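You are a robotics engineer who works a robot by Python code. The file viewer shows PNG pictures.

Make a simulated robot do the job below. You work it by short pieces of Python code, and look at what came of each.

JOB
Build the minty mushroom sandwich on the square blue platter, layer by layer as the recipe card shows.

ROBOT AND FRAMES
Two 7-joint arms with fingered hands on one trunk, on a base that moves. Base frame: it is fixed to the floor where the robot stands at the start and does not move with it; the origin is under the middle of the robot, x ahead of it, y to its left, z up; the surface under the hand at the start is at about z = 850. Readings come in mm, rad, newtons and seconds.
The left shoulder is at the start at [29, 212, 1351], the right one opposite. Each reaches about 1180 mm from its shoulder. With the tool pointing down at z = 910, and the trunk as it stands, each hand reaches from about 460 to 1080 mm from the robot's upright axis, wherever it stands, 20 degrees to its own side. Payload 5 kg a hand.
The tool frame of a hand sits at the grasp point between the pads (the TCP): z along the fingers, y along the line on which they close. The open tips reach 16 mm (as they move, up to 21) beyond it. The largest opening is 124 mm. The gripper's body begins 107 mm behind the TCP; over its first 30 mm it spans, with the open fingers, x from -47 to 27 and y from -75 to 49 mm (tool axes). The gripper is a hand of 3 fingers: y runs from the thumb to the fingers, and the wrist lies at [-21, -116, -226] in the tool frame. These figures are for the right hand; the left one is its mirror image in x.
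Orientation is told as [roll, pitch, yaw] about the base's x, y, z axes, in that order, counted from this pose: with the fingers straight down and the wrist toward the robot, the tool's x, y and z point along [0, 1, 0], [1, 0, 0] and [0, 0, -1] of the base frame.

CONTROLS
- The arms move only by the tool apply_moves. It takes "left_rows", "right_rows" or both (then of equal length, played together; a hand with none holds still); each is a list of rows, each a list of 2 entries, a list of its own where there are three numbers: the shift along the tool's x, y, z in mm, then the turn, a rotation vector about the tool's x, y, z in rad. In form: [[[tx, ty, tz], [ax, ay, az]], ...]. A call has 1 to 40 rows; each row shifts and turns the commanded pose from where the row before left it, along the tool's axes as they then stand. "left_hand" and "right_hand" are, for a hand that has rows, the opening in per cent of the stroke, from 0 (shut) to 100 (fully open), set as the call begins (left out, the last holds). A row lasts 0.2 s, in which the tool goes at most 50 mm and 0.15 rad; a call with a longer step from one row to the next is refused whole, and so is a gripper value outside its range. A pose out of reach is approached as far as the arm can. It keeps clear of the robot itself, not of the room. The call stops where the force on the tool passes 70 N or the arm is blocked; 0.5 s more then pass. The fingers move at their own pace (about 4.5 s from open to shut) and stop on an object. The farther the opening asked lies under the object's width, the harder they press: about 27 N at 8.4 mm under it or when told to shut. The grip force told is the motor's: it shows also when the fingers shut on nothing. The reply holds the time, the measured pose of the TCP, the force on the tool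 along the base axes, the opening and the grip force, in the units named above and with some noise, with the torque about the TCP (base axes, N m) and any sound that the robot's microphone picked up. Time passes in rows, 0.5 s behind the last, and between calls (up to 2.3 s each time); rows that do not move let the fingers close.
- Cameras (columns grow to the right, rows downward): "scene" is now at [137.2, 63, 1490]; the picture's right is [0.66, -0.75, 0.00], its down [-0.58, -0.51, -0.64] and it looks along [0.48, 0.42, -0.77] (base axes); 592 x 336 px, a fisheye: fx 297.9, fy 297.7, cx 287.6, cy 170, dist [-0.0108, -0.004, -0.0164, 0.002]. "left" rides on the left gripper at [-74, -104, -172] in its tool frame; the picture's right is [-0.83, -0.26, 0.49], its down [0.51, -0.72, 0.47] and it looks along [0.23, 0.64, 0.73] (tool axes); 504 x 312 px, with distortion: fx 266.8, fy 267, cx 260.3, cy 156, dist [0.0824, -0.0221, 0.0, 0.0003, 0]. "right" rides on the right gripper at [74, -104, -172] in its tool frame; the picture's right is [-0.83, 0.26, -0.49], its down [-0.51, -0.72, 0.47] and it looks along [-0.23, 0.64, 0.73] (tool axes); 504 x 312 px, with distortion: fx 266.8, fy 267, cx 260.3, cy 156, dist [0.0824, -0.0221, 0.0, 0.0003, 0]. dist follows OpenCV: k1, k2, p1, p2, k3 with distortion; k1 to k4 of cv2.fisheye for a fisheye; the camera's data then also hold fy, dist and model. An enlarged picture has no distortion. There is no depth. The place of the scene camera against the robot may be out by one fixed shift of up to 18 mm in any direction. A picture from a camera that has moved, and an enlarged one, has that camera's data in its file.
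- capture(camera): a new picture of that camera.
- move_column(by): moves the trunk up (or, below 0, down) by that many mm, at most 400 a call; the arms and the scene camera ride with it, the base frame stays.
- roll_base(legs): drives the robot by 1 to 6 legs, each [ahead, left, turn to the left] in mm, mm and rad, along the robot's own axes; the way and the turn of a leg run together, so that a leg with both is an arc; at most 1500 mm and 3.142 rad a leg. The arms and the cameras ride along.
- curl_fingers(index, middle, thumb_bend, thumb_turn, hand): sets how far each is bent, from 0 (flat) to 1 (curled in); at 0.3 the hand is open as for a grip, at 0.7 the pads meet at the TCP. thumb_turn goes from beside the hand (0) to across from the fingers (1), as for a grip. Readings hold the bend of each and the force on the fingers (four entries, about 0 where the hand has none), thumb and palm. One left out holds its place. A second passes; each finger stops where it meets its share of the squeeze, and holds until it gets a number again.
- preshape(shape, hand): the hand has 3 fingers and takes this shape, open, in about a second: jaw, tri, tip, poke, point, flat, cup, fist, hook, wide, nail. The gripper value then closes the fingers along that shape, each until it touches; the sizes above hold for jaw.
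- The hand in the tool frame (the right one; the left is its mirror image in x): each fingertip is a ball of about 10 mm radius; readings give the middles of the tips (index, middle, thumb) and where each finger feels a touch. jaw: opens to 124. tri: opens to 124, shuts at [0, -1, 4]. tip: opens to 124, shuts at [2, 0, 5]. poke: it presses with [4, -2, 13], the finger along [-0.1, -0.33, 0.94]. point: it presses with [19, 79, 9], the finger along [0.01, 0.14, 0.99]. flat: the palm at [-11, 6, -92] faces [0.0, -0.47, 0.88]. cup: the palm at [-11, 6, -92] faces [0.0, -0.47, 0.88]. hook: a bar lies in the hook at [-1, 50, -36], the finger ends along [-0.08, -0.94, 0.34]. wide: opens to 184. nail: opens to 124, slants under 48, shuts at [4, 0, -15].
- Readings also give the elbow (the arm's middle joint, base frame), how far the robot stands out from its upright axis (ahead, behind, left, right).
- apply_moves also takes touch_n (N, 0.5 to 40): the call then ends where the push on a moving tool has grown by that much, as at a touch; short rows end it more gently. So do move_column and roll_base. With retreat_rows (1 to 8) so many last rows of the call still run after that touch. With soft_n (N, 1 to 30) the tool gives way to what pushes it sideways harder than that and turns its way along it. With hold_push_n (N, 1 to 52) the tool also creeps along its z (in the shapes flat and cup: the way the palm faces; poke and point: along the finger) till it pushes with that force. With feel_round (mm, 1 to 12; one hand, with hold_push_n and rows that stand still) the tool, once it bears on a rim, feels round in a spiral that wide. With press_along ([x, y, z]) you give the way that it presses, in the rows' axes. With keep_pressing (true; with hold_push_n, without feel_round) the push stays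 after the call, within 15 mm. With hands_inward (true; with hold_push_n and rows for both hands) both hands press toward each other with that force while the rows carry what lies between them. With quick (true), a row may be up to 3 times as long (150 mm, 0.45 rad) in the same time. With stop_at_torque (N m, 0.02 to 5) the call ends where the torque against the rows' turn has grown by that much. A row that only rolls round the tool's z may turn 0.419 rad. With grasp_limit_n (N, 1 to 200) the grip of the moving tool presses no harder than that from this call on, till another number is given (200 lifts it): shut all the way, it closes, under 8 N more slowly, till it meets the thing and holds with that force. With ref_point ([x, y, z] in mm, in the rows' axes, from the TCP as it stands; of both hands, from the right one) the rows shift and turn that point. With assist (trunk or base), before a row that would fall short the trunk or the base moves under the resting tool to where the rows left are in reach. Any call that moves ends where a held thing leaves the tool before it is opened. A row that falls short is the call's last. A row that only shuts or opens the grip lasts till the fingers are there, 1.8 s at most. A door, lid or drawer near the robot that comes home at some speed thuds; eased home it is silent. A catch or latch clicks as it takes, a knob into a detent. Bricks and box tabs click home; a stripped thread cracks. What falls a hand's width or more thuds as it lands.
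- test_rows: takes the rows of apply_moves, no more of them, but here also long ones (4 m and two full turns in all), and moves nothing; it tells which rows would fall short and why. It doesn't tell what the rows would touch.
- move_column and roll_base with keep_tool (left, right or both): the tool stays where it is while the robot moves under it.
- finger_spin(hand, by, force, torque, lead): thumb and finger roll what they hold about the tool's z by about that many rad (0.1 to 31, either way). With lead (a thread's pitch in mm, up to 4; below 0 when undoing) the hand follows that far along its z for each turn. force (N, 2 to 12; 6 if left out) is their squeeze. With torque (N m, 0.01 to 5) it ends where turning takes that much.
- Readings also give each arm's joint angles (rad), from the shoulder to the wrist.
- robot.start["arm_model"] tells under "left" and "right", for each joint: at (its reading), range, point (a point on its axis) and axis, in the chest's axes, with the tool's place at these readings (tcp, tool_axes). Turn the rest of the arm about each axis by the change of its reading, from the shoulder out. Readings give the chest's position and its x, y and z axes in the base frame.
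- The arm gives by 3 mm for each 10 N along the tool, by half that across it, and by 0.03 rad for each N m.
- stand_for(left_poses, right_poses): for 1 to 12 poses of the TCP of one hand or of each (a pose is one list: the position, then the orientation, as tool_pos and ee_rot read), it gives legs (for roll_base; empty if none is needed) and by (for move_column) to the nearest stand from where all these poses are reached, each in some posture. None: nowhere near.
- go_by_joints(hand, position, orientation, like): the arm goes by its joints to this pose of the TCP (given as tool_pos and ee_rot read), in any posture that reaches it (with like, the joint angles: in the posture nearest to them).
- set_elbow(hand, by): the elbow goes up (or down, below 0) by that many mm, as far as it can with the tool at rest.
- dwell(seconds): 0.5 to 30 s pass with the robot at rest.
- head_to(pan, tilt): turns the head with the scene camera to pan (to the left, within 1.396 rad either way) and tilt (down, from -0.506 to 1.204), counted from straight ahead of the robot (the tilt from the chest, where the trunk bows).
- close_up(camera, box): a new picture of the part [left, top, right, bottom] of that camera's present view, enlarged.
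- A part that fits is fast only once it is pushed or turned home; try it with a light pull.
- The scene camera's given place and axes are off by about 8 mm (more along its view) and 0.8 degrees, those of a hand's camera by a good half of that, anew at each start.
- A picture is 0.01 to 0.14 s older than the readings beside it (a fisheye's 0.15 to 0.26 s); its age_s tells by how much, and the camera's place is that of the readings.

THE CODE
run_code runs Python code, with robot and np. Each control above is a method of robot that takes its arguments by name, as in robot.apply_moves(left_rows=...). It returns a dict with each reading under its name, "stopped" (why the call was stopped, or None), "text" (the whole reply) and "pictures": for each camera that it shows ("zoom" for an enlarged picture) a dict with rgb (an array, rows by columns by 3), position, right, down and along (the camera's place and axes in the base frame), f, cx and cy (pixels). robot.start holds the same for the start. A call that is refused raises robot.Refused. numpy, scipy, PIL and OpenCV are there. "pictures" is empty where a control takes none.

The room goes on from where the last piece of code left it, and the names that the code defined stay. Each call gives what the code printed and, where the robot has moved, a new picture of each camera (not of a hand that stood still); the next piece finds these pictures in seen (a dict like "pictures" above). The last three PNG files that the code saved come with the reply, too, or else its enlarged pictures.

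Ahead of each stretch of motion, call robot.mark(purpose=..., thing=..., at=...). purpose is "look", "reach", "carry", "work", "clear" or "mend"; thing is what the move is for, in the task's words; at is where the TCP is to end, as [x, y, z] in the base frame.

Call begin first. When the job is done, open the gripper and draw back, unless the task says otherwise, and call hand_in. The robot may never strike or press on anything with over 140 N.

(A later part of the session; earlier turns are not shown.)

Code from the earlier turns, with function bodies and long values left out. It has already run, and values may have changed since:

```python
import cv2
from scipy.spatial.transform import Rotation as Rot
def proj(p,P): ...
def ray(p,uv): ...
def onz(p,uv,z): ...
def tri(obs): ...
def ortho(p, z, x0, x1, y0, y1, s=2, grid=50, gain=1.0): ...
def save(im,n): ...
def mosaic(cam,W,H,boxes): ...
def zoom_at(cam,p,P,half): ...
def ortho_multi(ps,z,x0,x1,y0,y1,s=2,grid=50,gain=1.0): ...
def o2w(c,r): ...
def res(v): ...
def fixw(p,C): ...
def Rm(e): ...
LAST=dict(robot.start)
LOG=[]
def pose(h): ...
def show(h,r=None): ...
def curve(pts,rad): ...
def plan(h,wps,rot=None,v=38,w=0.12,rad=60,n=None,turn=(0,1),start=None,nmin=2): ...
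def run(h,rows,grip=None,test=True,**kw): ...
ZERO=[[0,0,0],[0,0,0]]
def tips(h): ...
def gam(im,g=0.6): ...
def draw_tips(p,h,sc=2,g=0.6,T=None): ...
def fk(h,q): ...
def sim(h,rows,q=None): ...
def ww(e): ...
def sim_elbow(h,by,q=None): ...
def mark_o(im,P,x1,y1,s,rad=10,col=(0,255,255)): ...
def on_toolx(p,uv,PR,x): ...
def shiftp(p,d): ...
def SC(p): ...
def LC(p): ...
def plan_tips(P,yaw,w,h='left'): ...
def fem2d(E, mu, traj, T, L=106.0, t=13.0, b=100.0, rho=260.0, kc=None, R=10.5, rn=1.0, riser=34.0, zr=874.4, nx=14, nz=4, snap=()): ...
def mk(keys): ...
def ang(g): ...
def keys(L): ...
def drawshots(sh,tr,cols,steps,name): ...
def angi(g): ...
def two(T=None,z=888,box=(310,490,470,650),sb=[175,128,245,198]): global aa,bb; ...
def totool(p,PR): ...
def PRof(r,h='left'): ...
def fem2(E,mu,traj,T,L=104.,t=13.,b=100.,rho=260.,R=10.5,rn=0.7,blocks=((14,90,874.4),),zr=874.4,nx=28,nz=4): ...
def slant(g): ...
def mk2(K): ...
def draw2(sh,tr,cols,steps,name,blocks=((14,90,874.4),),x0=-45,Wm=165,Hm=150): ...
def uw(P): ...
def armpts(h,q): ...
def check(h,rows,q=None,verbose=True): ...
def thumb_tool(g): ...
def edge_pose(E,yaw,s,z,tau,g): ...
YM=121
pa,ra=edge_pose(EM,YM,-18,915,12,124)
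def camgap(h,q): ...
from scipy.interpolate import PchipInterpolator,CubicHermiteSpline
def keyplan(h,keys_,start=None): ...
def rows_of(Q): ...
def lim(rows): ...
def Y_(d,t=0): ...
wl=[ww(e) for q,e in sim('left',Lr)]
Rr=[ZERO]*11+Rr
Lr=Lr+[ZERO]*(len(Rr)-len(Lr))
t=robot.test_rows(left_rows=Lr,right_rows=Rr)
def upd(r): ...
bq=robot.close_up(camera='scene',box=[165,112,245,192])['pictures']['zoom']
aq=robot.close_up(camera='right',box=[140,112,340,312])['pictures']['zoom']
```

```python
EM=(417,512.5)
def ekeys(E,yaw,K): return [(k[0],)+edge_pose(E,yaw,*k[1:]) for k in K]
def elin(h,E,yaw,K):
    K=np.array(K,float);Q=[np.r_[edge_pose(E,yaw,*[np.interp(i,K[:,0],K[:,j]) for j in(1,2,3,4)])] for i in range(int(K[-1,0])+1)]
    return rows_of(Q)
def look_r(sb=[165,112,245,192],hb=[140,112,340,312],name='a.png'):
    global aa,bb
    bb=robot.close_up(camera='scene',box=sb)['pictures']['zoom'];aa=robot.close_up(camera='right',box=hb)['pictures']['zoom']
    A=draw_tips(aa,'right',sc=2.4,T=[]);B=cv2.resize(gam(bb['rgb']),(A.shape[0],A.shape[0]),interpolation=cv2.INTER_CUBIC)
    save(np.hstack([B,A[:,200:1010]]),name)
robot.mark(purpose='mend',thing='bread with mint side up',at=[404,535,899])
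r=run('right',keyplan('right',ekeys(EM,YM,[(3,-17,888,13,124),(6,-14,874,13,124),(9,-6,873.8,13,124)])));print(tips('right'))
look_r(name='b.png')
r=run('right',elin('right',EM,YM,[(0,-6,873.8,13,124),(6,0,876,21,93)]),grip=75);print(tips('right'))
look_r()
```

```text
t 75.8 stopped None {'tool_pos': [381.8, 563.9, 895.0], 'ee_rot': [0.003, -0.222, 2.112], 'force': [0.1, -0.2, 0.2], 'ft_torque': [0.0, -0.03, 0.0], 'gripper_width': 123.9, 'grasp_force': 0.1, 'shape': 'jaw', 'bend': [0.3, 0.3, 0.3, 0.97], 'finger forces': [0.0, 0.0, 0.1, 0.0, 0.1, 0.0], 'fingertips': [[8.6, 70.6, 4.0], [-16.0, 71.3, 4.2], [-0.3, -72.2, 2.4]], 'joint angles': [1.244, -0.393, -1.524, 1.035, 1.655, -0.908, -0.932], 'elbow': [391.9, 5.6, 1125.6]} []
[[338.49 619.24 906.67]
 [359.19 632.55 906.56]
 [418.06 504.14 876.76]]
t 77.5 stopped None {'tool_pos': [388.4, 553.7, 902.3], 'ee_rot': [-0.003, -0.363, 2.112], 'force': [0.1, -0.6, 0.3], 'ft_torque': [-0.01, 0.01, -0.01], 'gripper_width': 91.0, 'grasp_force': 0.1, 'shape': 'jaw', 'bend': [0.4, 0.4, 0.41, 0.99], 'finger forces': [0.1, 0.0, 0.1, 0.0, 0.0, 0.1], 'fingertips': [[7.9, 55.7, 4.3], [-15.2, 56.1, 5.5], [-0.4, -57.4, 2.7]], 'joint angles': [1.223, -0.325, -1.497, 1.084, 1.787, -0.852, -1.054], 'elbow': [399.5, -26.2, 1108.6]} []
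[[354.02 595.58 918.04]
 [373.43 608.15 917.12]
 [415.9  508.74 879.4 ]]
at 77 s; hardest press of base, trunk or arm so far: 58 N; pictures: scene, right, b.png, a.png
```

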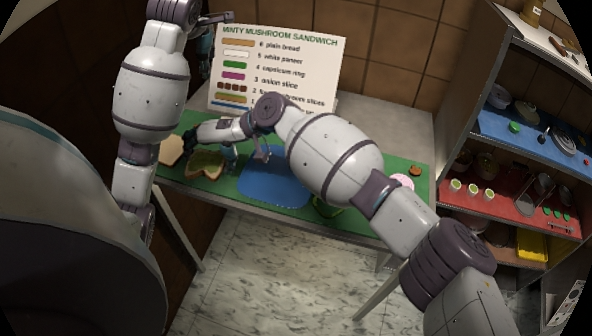

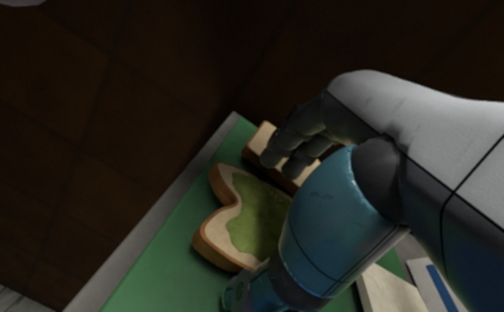

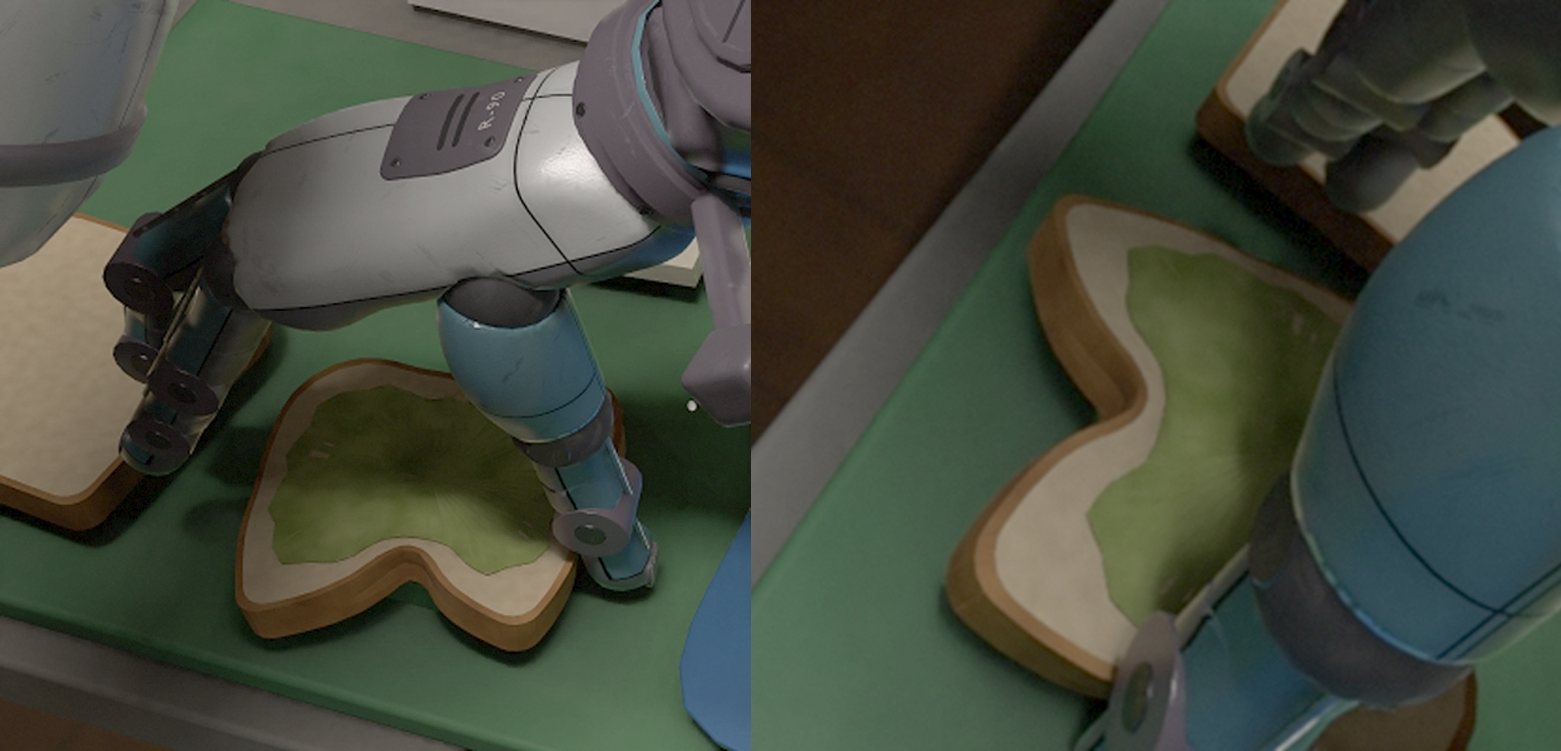

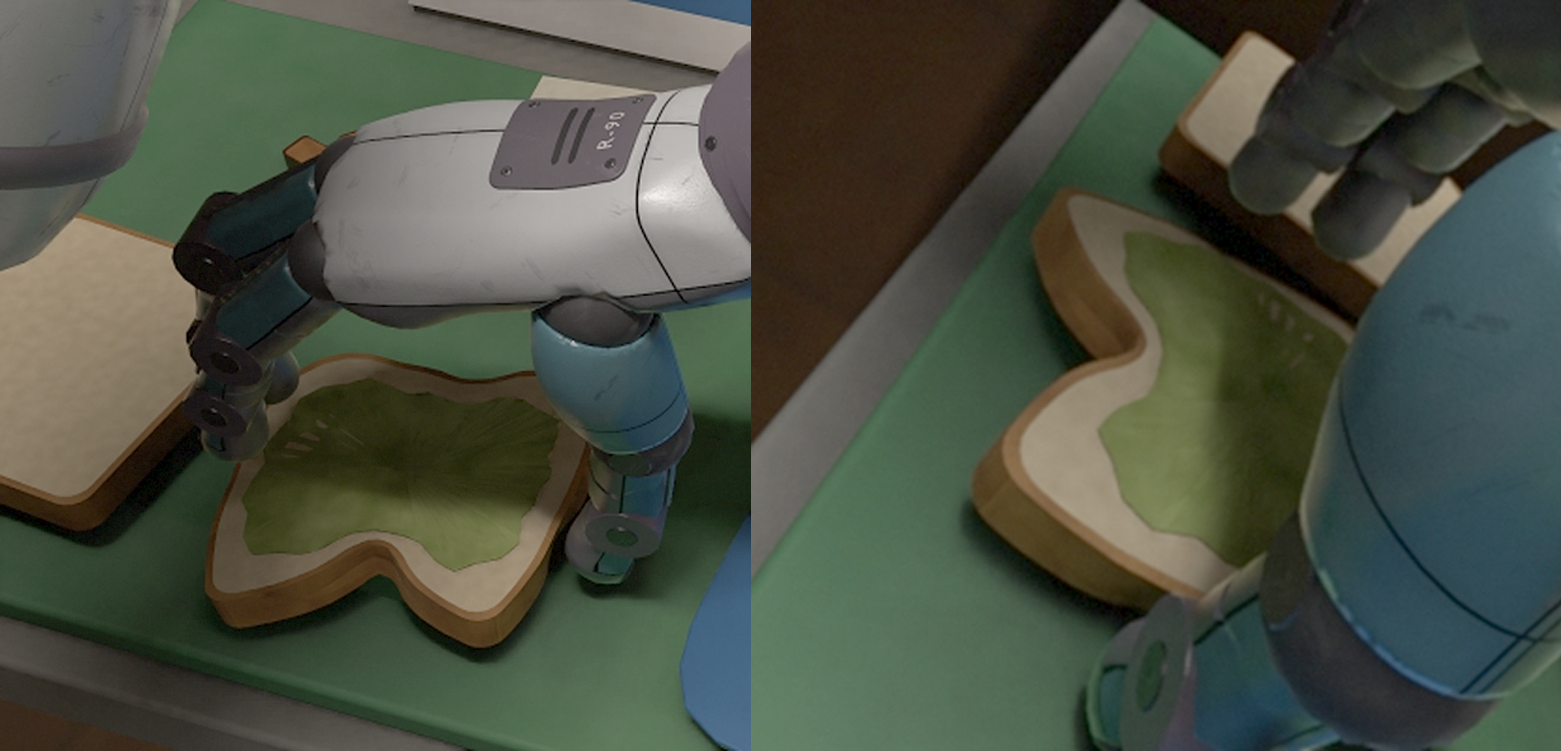

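```python
z=robot.close_up(camera='scene',box=[205,145,245,185])['pictures']['zoom'];save(draw_tips(SC(z),'right',sc=1.6,g=0.5),'b.png')
save(np.hstack([mark_o(ortho_multi([q],886,290,490,470,680,3.5,grid=20,gain=2.5),tips('right')[2],490,680,3.5) for q in (aa,SC(bb))]),'c.png')
z2=robot.close_up(camera='right',box=[185,222,275,312])['pictures']['zoom'];save(draw_tips(z2,'right',sc=2.2,g=0.45),'a.png')
print(LOG[-1]['text'])
```

```text
t: 77.5
left_tool_pos: [506.9, 656.6, 1108.1]
left_ee_rot: [-0.002, -0.137, 0.874]
left_force: [-0.4, 0.9, 0.4]
left_ft_torque: [0.01, -0.03, -0.02]
left_gripper_width: 62.4
left_grasp_force: 0.0
left_shape: jaw
left_bend: [0.5, 0.5, 0.5, 1.0]
left_finger forces: [0.1, 0.0, 0.0, 0.0, 0.0, 0.1]
left_fingertips: [[-7.3, 40.9, 4.9], [15.8, 40.7, 5.1], [0.3, -41.9, 4.4]]
left_joint angles: [0.407, 0.583, 0.588, 2.138, 0.169, -1.84, 0.405]
left_elbow: [124.3, 491.1, 973.3]
right_tool_pos: [388.4, 553.7, 902.3]
right_ee_rot: [-0.003, -0.363, 2.112]
right_force: [0.1, -0.6, 0.3]
right_ft_torque: [-0.01, 0.01, -0.01]
right_gripper_width: 91.0
right_grasp_force: 0.1
right_shape: jaw
right_bend: [0.4, 0.4, 0.41, 0.99]
right_finger forces: [0.1, 0.0, 0.1, 0.0, 0.0, 0.1]
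right_fingertips: [[7.9, 55.7, 4.3], [-15.2, 56.1, 5.5], [-0.4, -57.4, 2.7]]
right_joint angles: [1.223, -0.325, -1.497, 1.084, 1.787, -0.852, -1.054]
right_elbow: [399.5, -26.2, 1108.6]
right joints allow a turn about the tool's z of: [0.349, -0.175]
trunk travel left (down, up): [-535.0, 29.0]
robot x, y, heading: [-2.8, -2.6, 0.002]
stands out: [592.0, 260.0, 734.0, 295.0]
chest position: [9.1, -0.8, 1355.7]
chest axes: [[0.9721, 0.0, -0.2345], [0.0, 1.0, 0.0], [0.2345, 0.0, 0.9721]]
head pan, tilt: [0.726, 0.88]
hardest press of base, trunk or arm so far: 58 N
stops so far: 1
at 77 s; hardest press of base, trunk or arm so far: 58 N; pictures: b.png, c.png, a.png
```

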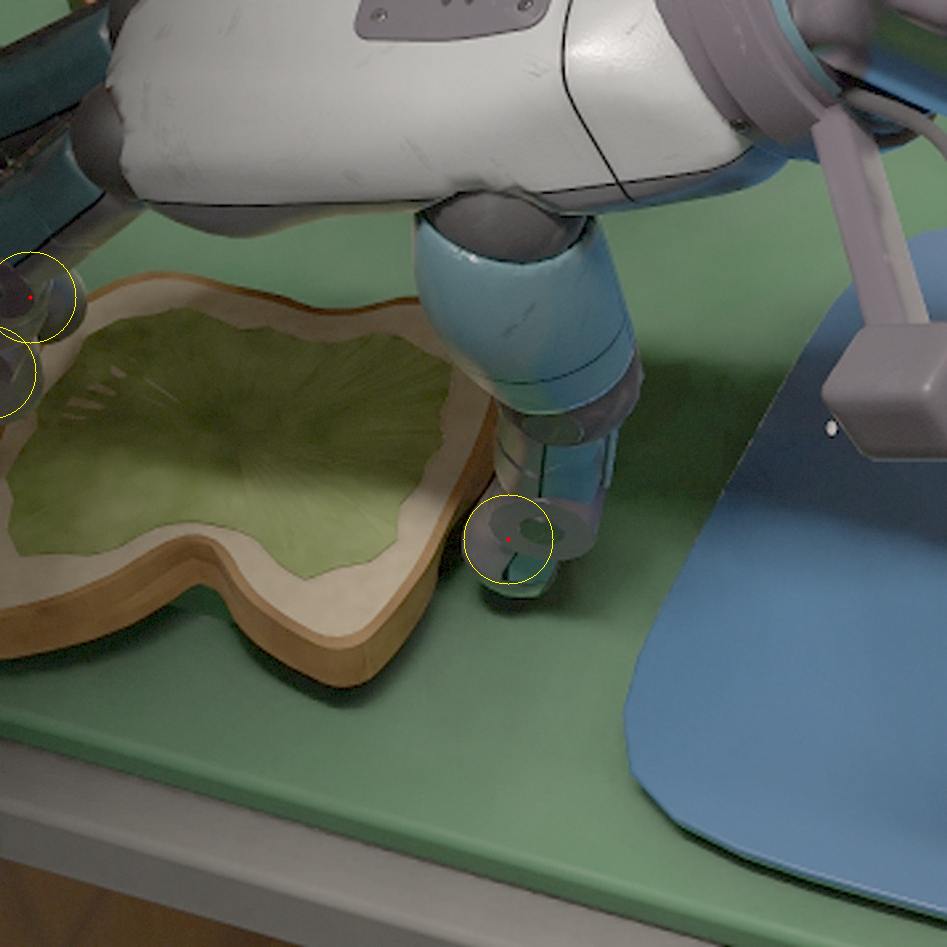

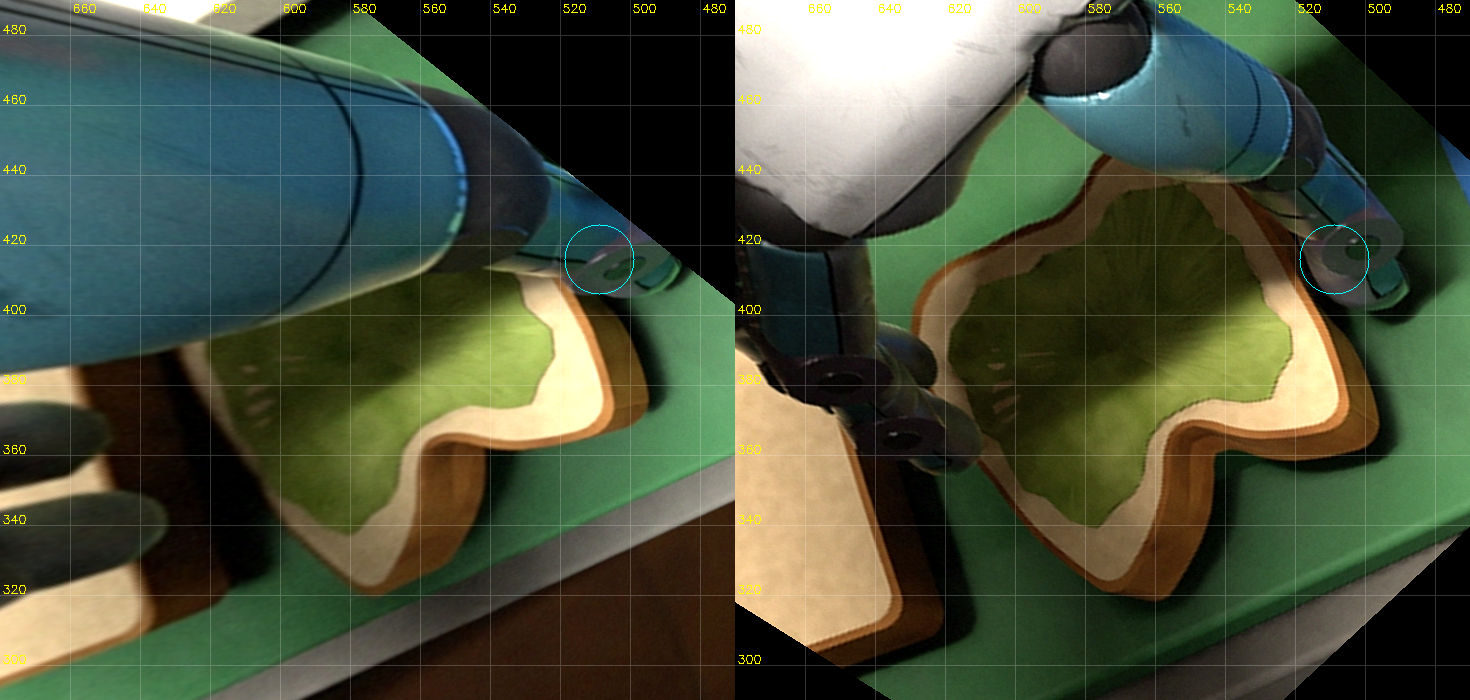

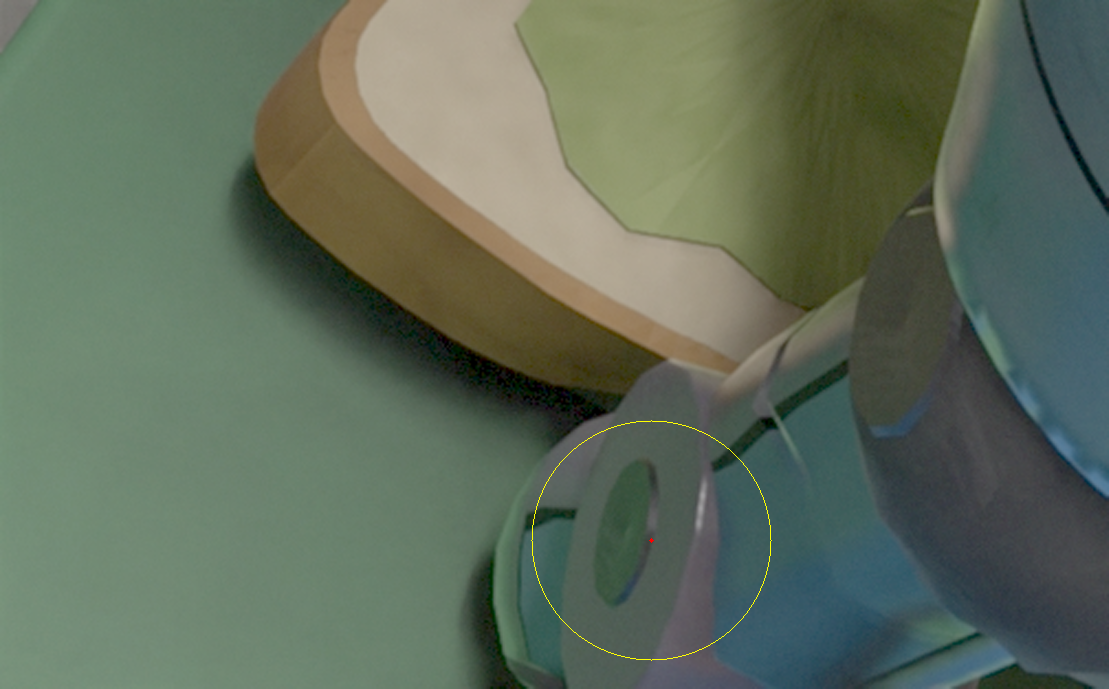

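```python
for (ha,sa),(hb_,sb_) in zip([((436,571),(707,817)),((482,676),(796,778)),((525,678),(794,738))],[((516,25),(308,577)),((628,231),(397,545)),((723,247),(400,505))]):
    X0,e0=tri([(aq,np.array(ha)/2.4),(SC(bq),np.array(sa)/1.8)]);X1,e1=tri([(z2,np.array(hb_)/2.2),(SC(z),np.array(sb_)/1.6)])
    print(X0,np.round(e0,1),'->',X1,np.round(e1,1))
save(np.hstack([mark_o(gam(ortho_multi([q],886,360,460,480,560,6,grid=10,gain=2.0),0.7),tips('right')[2],460,560,6) for q in (z2,SC(z),SC(bq))]),'c.png')
z3=robot.close_up(camera='scene',box=[215,150,235,170])['pictures']['zoom']
u,v=proj(SC(z3),tips('right')[2]).astype(int)
save(cv2.resize(gam(z3['rgb'][max(v-110,0):v+90,max(u-130,0):u+90],0.4),None,fx=4,fy=4,interpolation=cv2.INTER_CUBIC),'b.png')
```

```text
[383.83 516.41 885.38] [0.7 0.7] -> [375.77 524.09 889.94] [0.2 0.2]
[404.9  513.23 882.57] [0.6 0.6] -> [395.93 520.44 886.86] [0.9 0.9]
[410.27 518.62 886.46] [1.2 1.2] -> [402.66 527.02 888.51] [0.5 0.5]
at 77 s; hardest press of base, trunk or arm so far: 58 N; pictures: c.png, b.png
```

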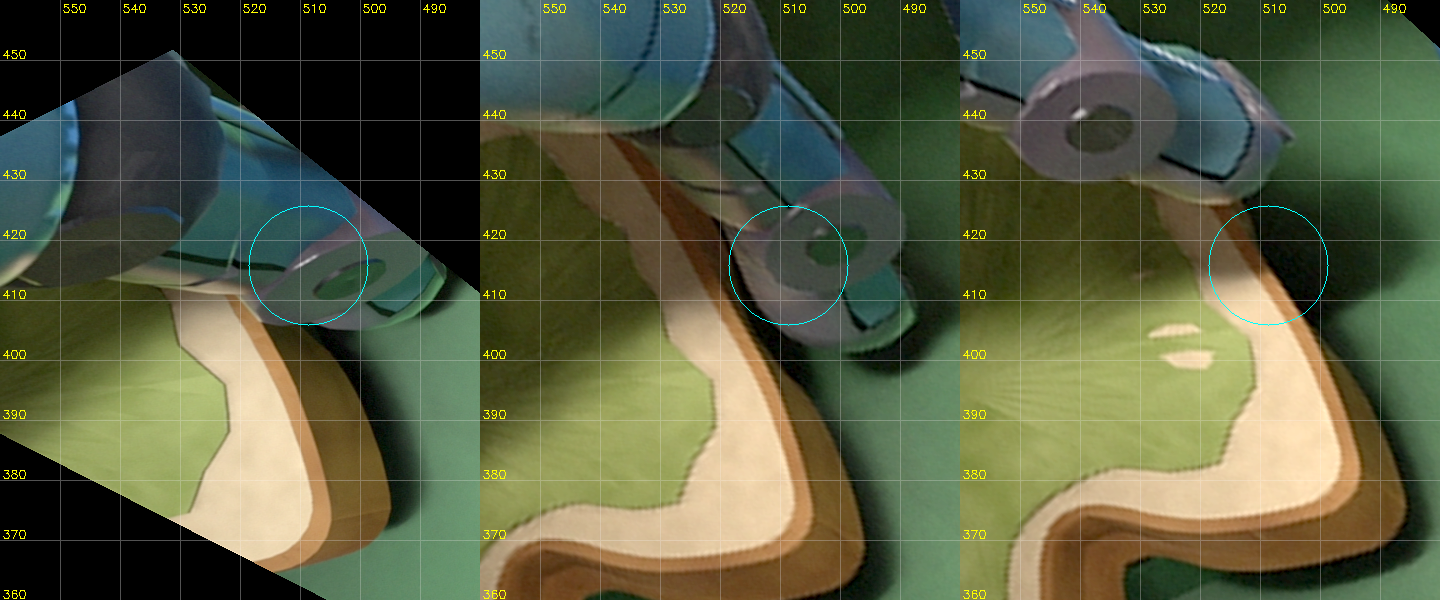

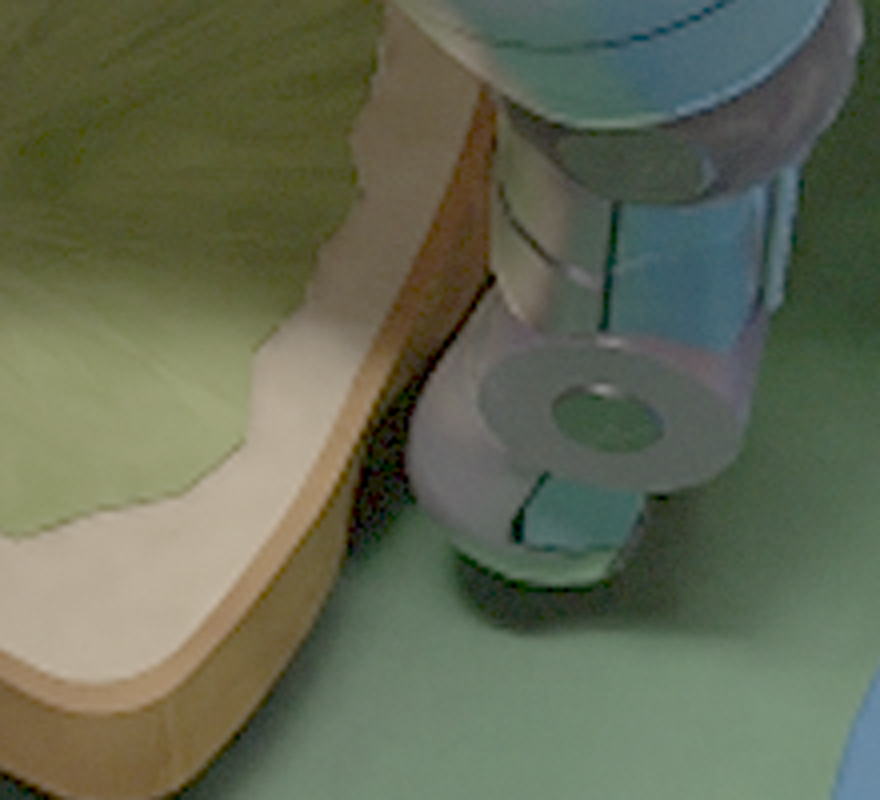

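```python
r=run('right',elin('right',EM,YM,[(0,-2.7,879,21,93),(2,0.5,881,29,93),(5,5,886,40,93)]));print(tips('right'))
look_r()
```

```text
t 79.0 stopped None {'tool_pos': [389.8, 551.9, 924.9], 'ee_rot': [-0.005, -0.698, 2.115], 'force': [0.4, 0.3, -0.3], 'ft_torque': [-0.01, 0.01, 0.02], 'gripper_width': 91.4, 'grasp_force': 0.1, 'shape': 'jaw', 'bend': [0.4, 0.4, 0.41, 0.99], 'finger forces': [0.1, 0.1, 0.0, 0.0, 0.1, 0.1], 'fingertips': [[7.9, 55.7, 4.3], [-15.2, 56.1, 5.5], [0.0, -58.5, 2.3]], 'joint angles': [1.119, -0.262, -1.415, 1.066, 2.14, -0.826, -1.431], 'elbow': [381.8, -52.5, 1069.4]} []
[[359.52 586.72 957.37]
 [378.77 599.54 956.8 ]
 [412.25 514.83 885.54]]
at 79 s; hardest press of base, trunk or arm so far: 58 N; pictures: scene, right, a.png
```

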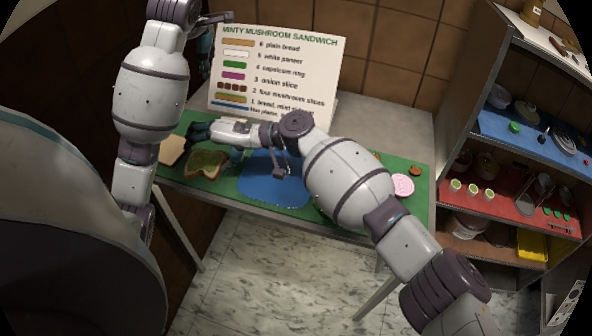

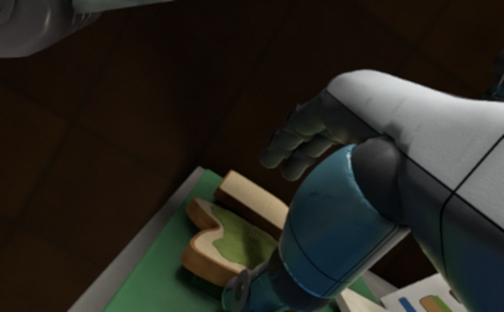

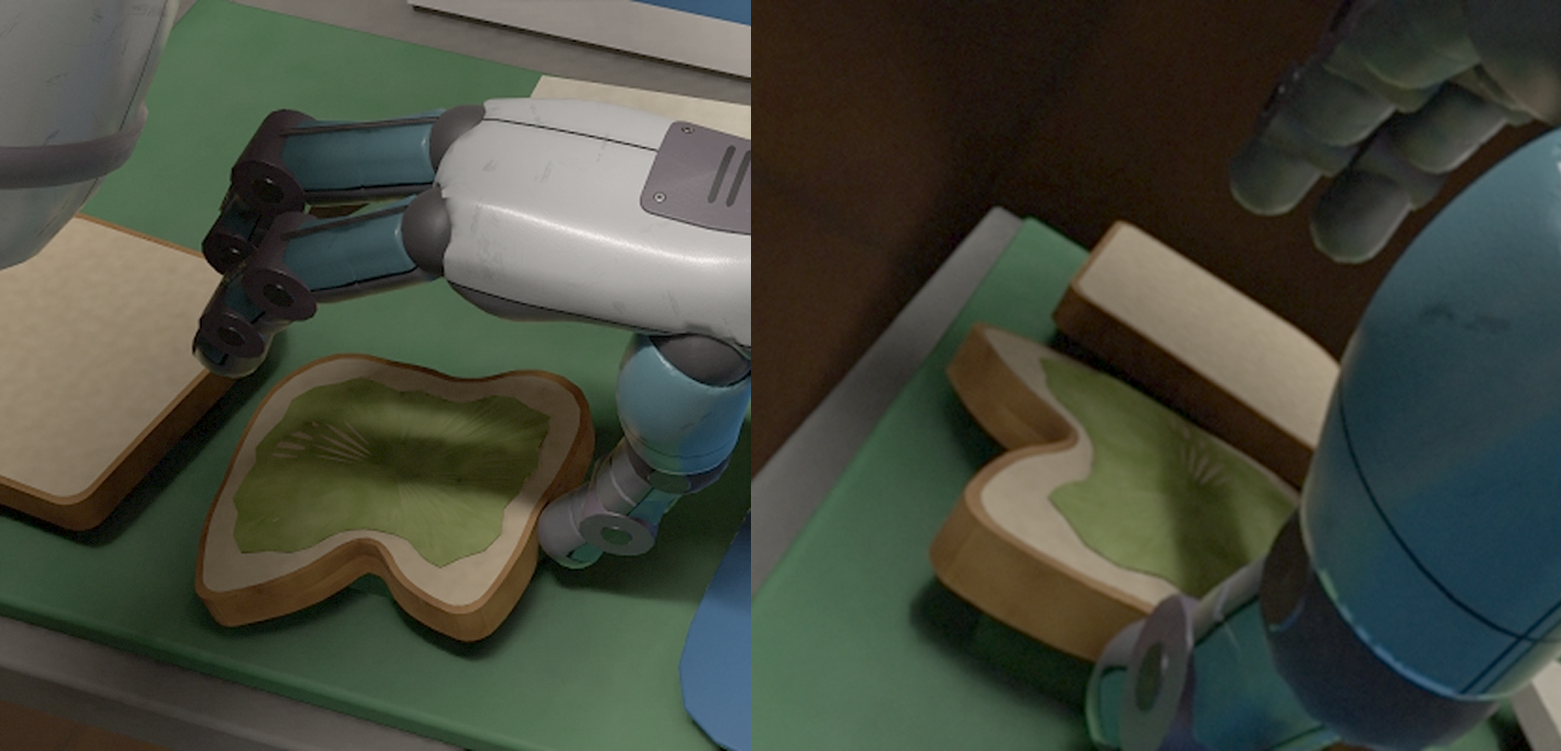

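```python
r=run('right',elin('right',EM,YM,[(0,5,886,40,93),(4,9.5,888.5,40,56)]),grip=45);print(tips('right'))
look_r(sb=[185,135,245,195],hb=[165,192,285,312])
```

```text
t 80.3 stopped None {'tool_pos': [395.6, 544.0, 914.7], 'ee_rot': [-0.005, -0.698, 2.115], 'force': [0.1, 0.4, 0.5], 'ft_torque': [-0.01, 0.0, 0.0], 'gripper_width': 54.8, 'grasp_force': 0.1, 'shape': 'jaw', 'bend': [0.54, 0.53, 0.52, 1.0], 'finger forces': [0.0, 0.0, 0.1, 0.0, 0.0, 0.0], 'fingertips': [[7.6, 34.7, 3.6], [-14.6, 35.9, 4.3], [-0.2, -36.8, 2.9]], 'joint angles': [1.14, -0.246, -1.461, 1.058, 2.218, -0.813, -1.48], 'elbow': [386.6, -59.8, 1075.6]} []
[[374.14 564.82 934.21]
 [392.46 577.42 934.53]
 [409.42 521.58 888.83]]
at 80 s; hardest press of base, trunk or arm so far: 58 N; pictures: scene, right, a.png
```

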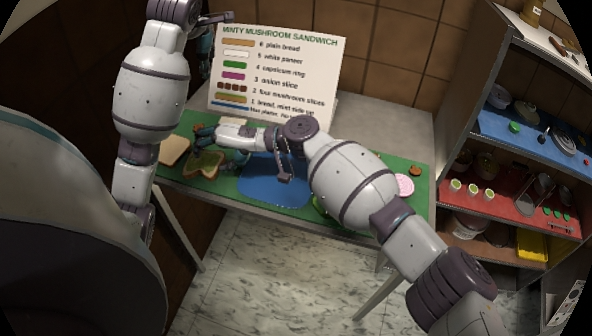

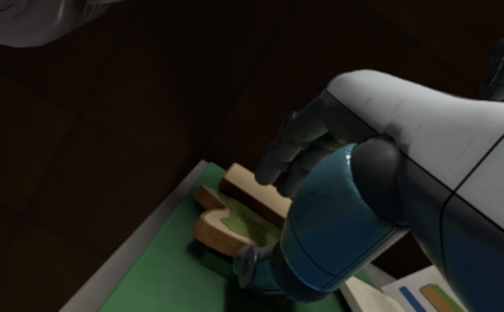

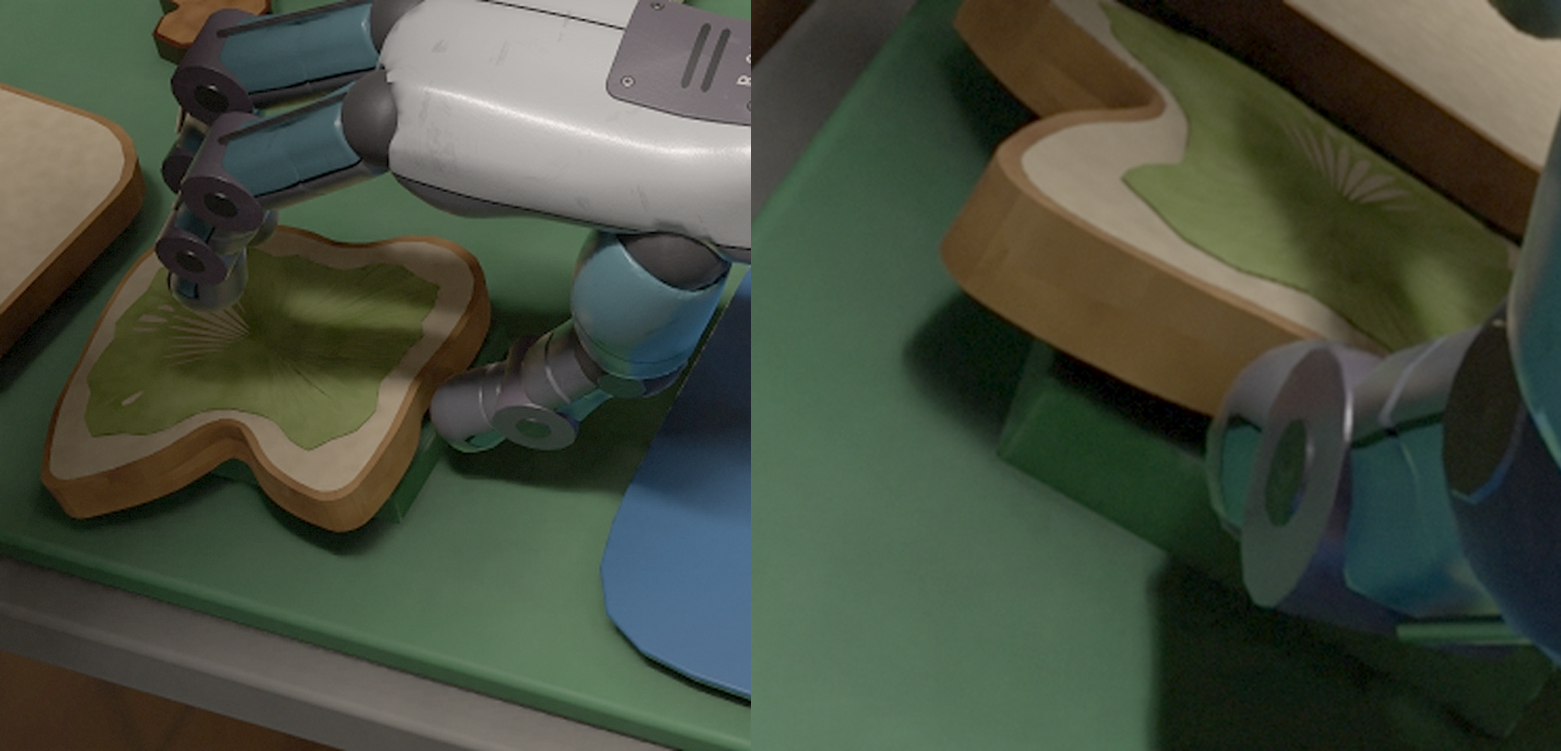

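```python
bq2=robot.close_up(camera='scene',box=[160,118,240,198])['pictures']['zoom']
pA,rA=edge_pose((412,509.5),118,-6,884,-1,124)
T=pA+np.array([[8.6,70.6,4],[-16,71.3,4.2],[-0.3,-72.2,2.4]])@Rm(rA).T;print(T)
save(mark_o(ortho_multi([SC(bq2)],884,270,490,450,700,4.5,grid=20,gain=2.2),T,490,700,4.5),'c.png')
Es=[5,5,5,10,10,10,20,20,20];mus=[.35,.55,.9]*3
Kreal=[[0,-15,876.8,13,124],[.2,-15,876.8,13,124],[.4,-7.7,876.8,13,124],[.7,2,879,17,95],[.9,-2,879.4,21,91],[1.3,4.5,885.5,40,91],[1.6,16,892,40,58],[1.8,11.7,888.8,40,55],[2,11.7,888.8,40,55]]
sh,tr2=fem2(Es,mus,mk2(Kreal),2.0);print('real',sh[-1][0][:,0].round(),sh[-1][1][:,0].round())
K3=[[0,-15,873,13,124],[.2,-15,873,13,124],[.4,-8,873,13,124],[1.0,-1,873.5,42,124],[1.5,8,879,42,62],[1.6,5,877,42,60],[2.3,12,889,42,5],[2.4,12,889,42,5],[3.4,30,985,42,5],[3.6,30,985,42,5]]
sh,tr2=fem2(Es,mus,mk2(K3),3.6,blocks=((17,93,874.4),));print('new',sh[16][0][:,0].round(),sh[16][1][:,0].round(),sh[-1][1].max(1).round());draw2(sh,tr2,[1,3,7],[5,10,15,20,23,29,35],'a.png',blocks=((17,93,874.4),))
```

```text
[[340.11 626.38 879.7 ]
 [361.51 638.54 879.49]
 [414.99 504.52 883.8 ]]
real [22. 23. 23. 23. 23. 23. 25. 24. 24.] [874. 874. 889. 874. 874. 874. 874. 874. 874.]
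new [ 5.  5.  6.  8.  9.  9. 18.  9.  8.] [889. 889. 889. 888. 887. 887. 874. 888. 888.] [1005. 1005. 1005. 1003. 1002. 1002.  887. 1004. 1004.]
at 80 s; hardest press of base, trunk or arm so far: 58 N; pictures: c.png, a.png
```

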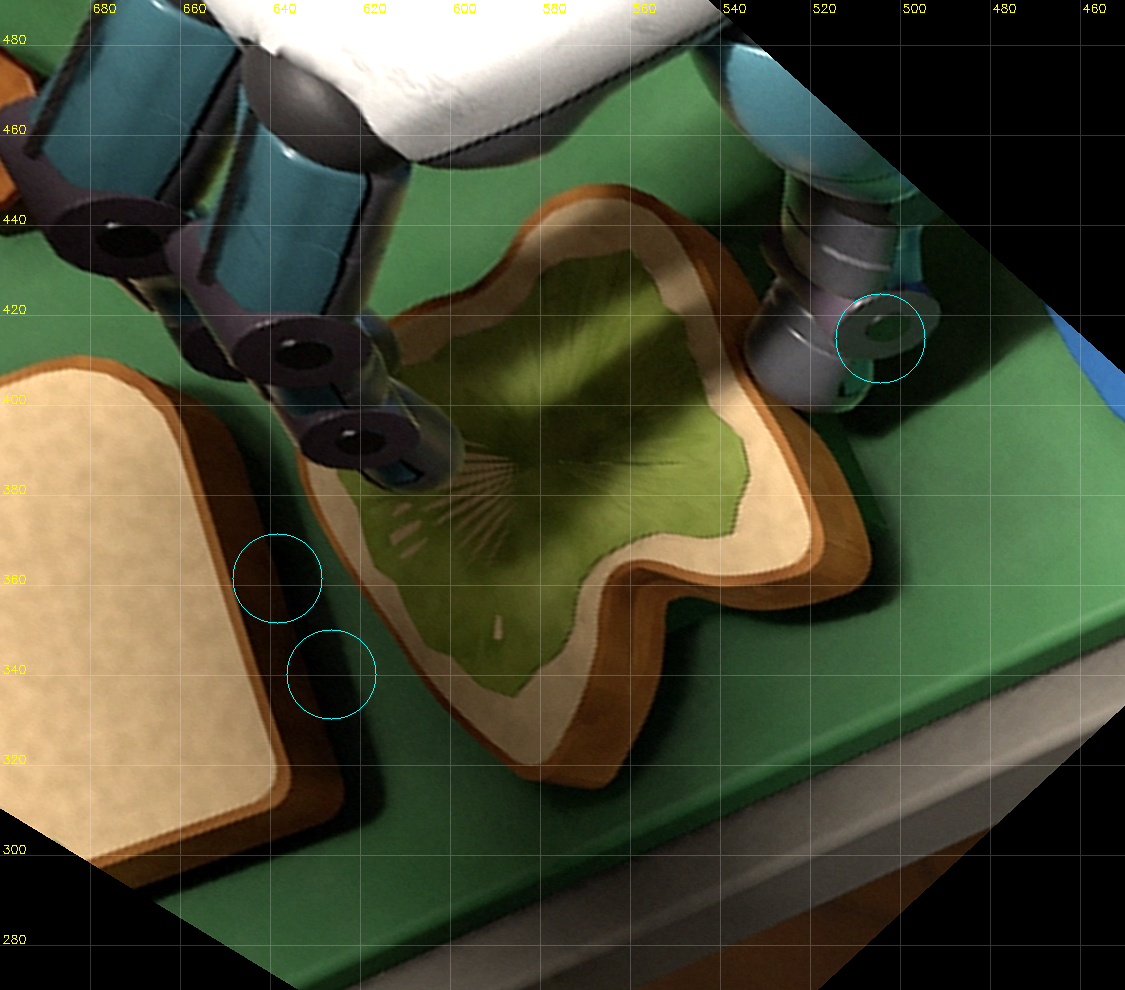

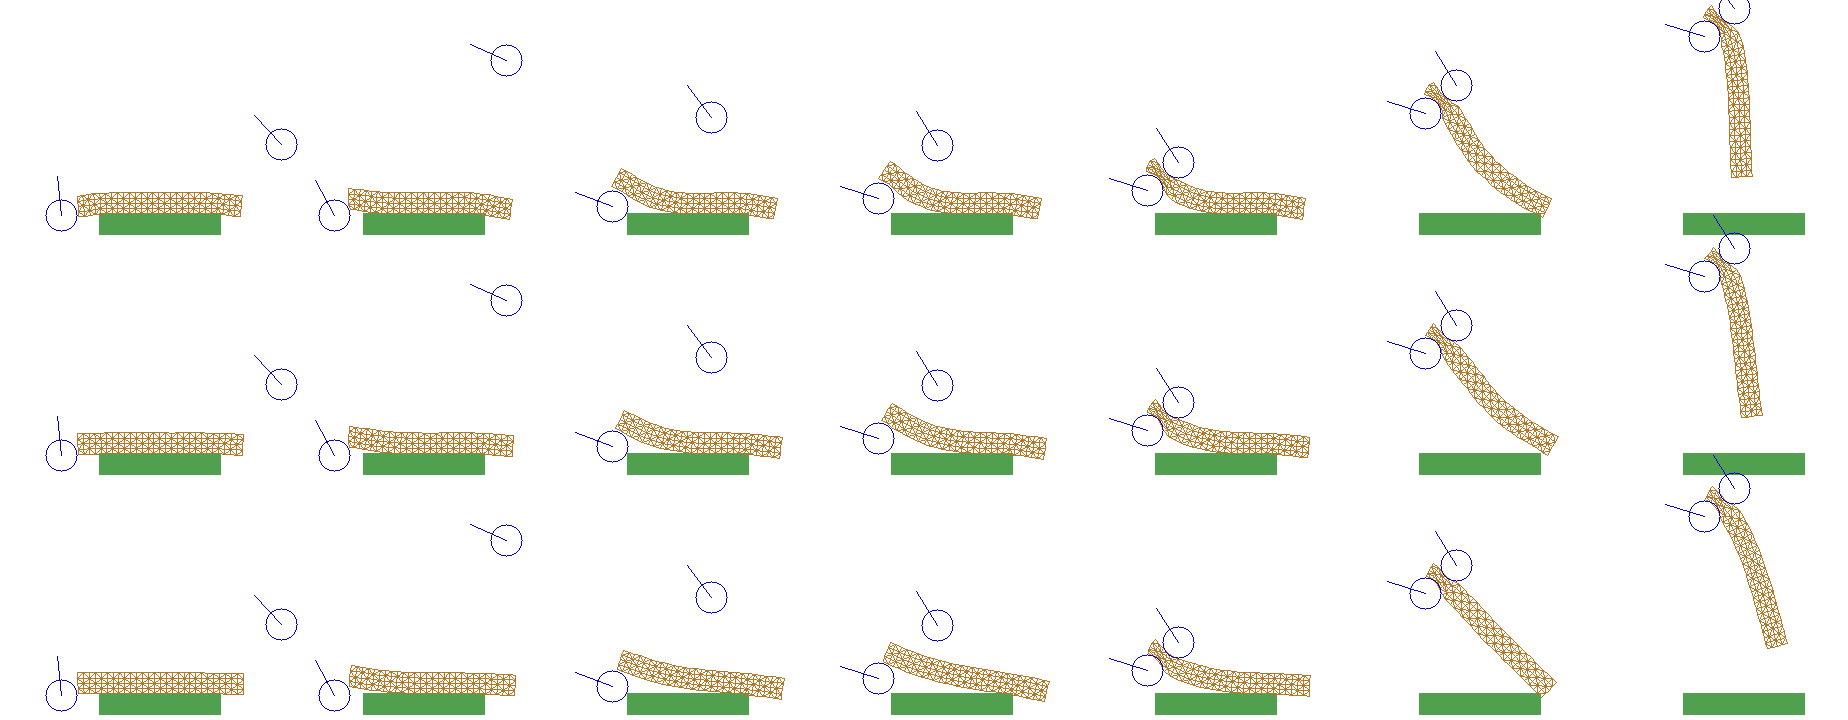

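```python
pT=np.array([381.4,562.0,886.]);rT=Y_(123,2.5)
rows=keyplan('right',[(3,[393,547,918],Y_(122,24)),(6,[383,560,906],Y_(123,6)),(9,pT,rT)]);print(lim(rows));check('right',rows)
robot.mark(purpose='mend',thing='bread with mint side up',at=[381,562,879])
r=run('right',rows,grip=100);print(tips('right'))
look_r(sb=[165,125,245,205])
save(np.hstack([mark_o(ortho_multi([q],884,290,490,470,680,3.5,grid=20,gain=2.5),tips('right'),490,680,3.5) for q in (aa,SC(bb))]),'c.png')
```

```text
(np.float64(8.5), np.float64(0.122))
right 9 rows; max w elbow/fore/mid/wrist [-121.  -14.  117.  248.] end w [-121.  -14.  117.  248.] min y [-58.  70. 216. 361.] min z [1092. 1057. 1044. 1030.] max u [401. 491. 554. 629.] 
   end q [ 1.51 -0.49 -1.86  0.98  1.98 -0.79 -0.9 ] max|q6| 0.79 elbow [ 413.   44. 1226.]
right hand would fall short: row 6, 7, 8, 9 (row 6: joint 2 at its end (1 is at the shoulder); short by 3.0 mm and 0.035 rad; no clear posture reaches the last pose from here; it does with the base 71.0 mm ahead and 71.0 to the left; it does with the tool turned by [0.227, 0.14, 0.0] rad about the base axes; with assist the robot looks for a place from which the rows are in reach)
right fingertips at the last pose, as now bent (base frame): [[355.0, 586.0, 883.0], [374.0, 600.0, 883.0], [401.0, 530.0, 882.0]]
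Traceback (most recent call last):
  File "code57", line 5, in <module>
    r=run('right',rows,grip=100);print(tips('right'))
  File "code6", line 41, in run
    print(t['text']); raise RuntimeError('out of reach')
                      ^^^^^^^^^^^^^^^^^^^^^^^^^^^^^^^^^^
RuntimeError: out of reach
at 80 s; hardest press of base, trunk or arm so far: 58 N; pictures: scene
```

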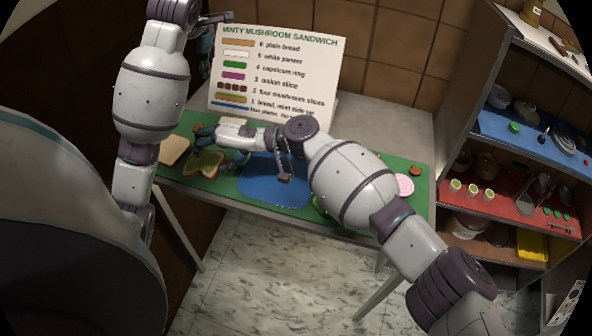

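```python
def sim_base(h,dth,dx=0,dy=0):
    c=np.r_[LAST['robot x, y, heading'][:2],0];p=np.array(LAST[h+'_tool_pos']);e=np.array(LAST[h+'_ee_rot']);Q=[];d=np.array([dx,dy,0.])
    fs=np.linspace(0,1,13)
    for f in fs: Q.append(np.r_[c+Rot.from_euler('z',-dth*f).apply(p-c-d*f),e-[0,0,dth*f]])
    o=sim(h,rows_of(Q))
    for f,(q,_) in list(zip(fs[1:],o))[2::3]:
        A=c+d*f+Rot.from_euler('z',dth*f).apply(armpts(h,q)-c);print(h,round(f,2),q,'u',uw(A)[0].round(),'w',uw(A)[1].round(),'z',A[:,2].round())
sim_base('left',0.40);sim_base('right',0.40)
f=robot.capture(camera='scene')['pictures']['scene'];save(draw_tips(f,'right',sc=2.2,g=0.5,T=[]),'b.png')
```

```text
left 0.25 [ 0.5   0.57  0.42  2.1   0.15 -1.83  0.43] u [300. 409. 496. 583.] w [412. 406. 383. 360.] z [ 980. 1076. 1196. 1317.]
left 0.5 [ 0.6   0.54  0.27  2.06  0.14 -1.81  0.44] u [294. 405. 494. 582.] w [415. 407. 383. 360.] z [ 985. 1079. 1198. 1317.]
left 0.75 [ 0.69  0.49  0.13  2.01  0.12 -1.79  0.44] u [288. 401. 491. 582.] w [414. 406. 383. 359.] z [ 990. 1082. 1200. 1317.]
left 1.0 [ 0.77  0.43  0.01  1.95  0.1  -1.77  0.44] u [281. 396. 489. 582.] w [410. 403. 381. 359.] z [ 996. 1086. 1201. 1317.]
right 0.25 [ 1.15 -0.14 -1.43  1.13  2.22 -0.76 -1.45] u [352. 456. 542. 629.] w [-224. -127.   -5.  117.] z [1072. 1038. 1026. 1013.]
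right 0.5 [ 1.16 -0.03 -1.41  1.2   2.22 -0.71 -1.43] u [371. 469. 549. 629.] w [-239. -136.  -10.  117.] z [1070. 1037. 1025. 1013.]
right 0.75 [ 1.16  0.07 -1.38  1.27  2.21 -0.66 -1.4 ] u [390. 483. 556. 629.] w [-252. -144.  -14.  117.] z [1069. 1036. 1025. 1014.]
right 1.0 [ 1.15  0.18 -1.36  1.34  2.21 -0.61 -1.38] u [410. 497. 563. 629.] w [-264. -152.  -17.  117.] z [1069. 1037. 1025. 1014.]
at 80 s; hardest press of base, trunk or arm so far: 58 N; pictures: b.png
```

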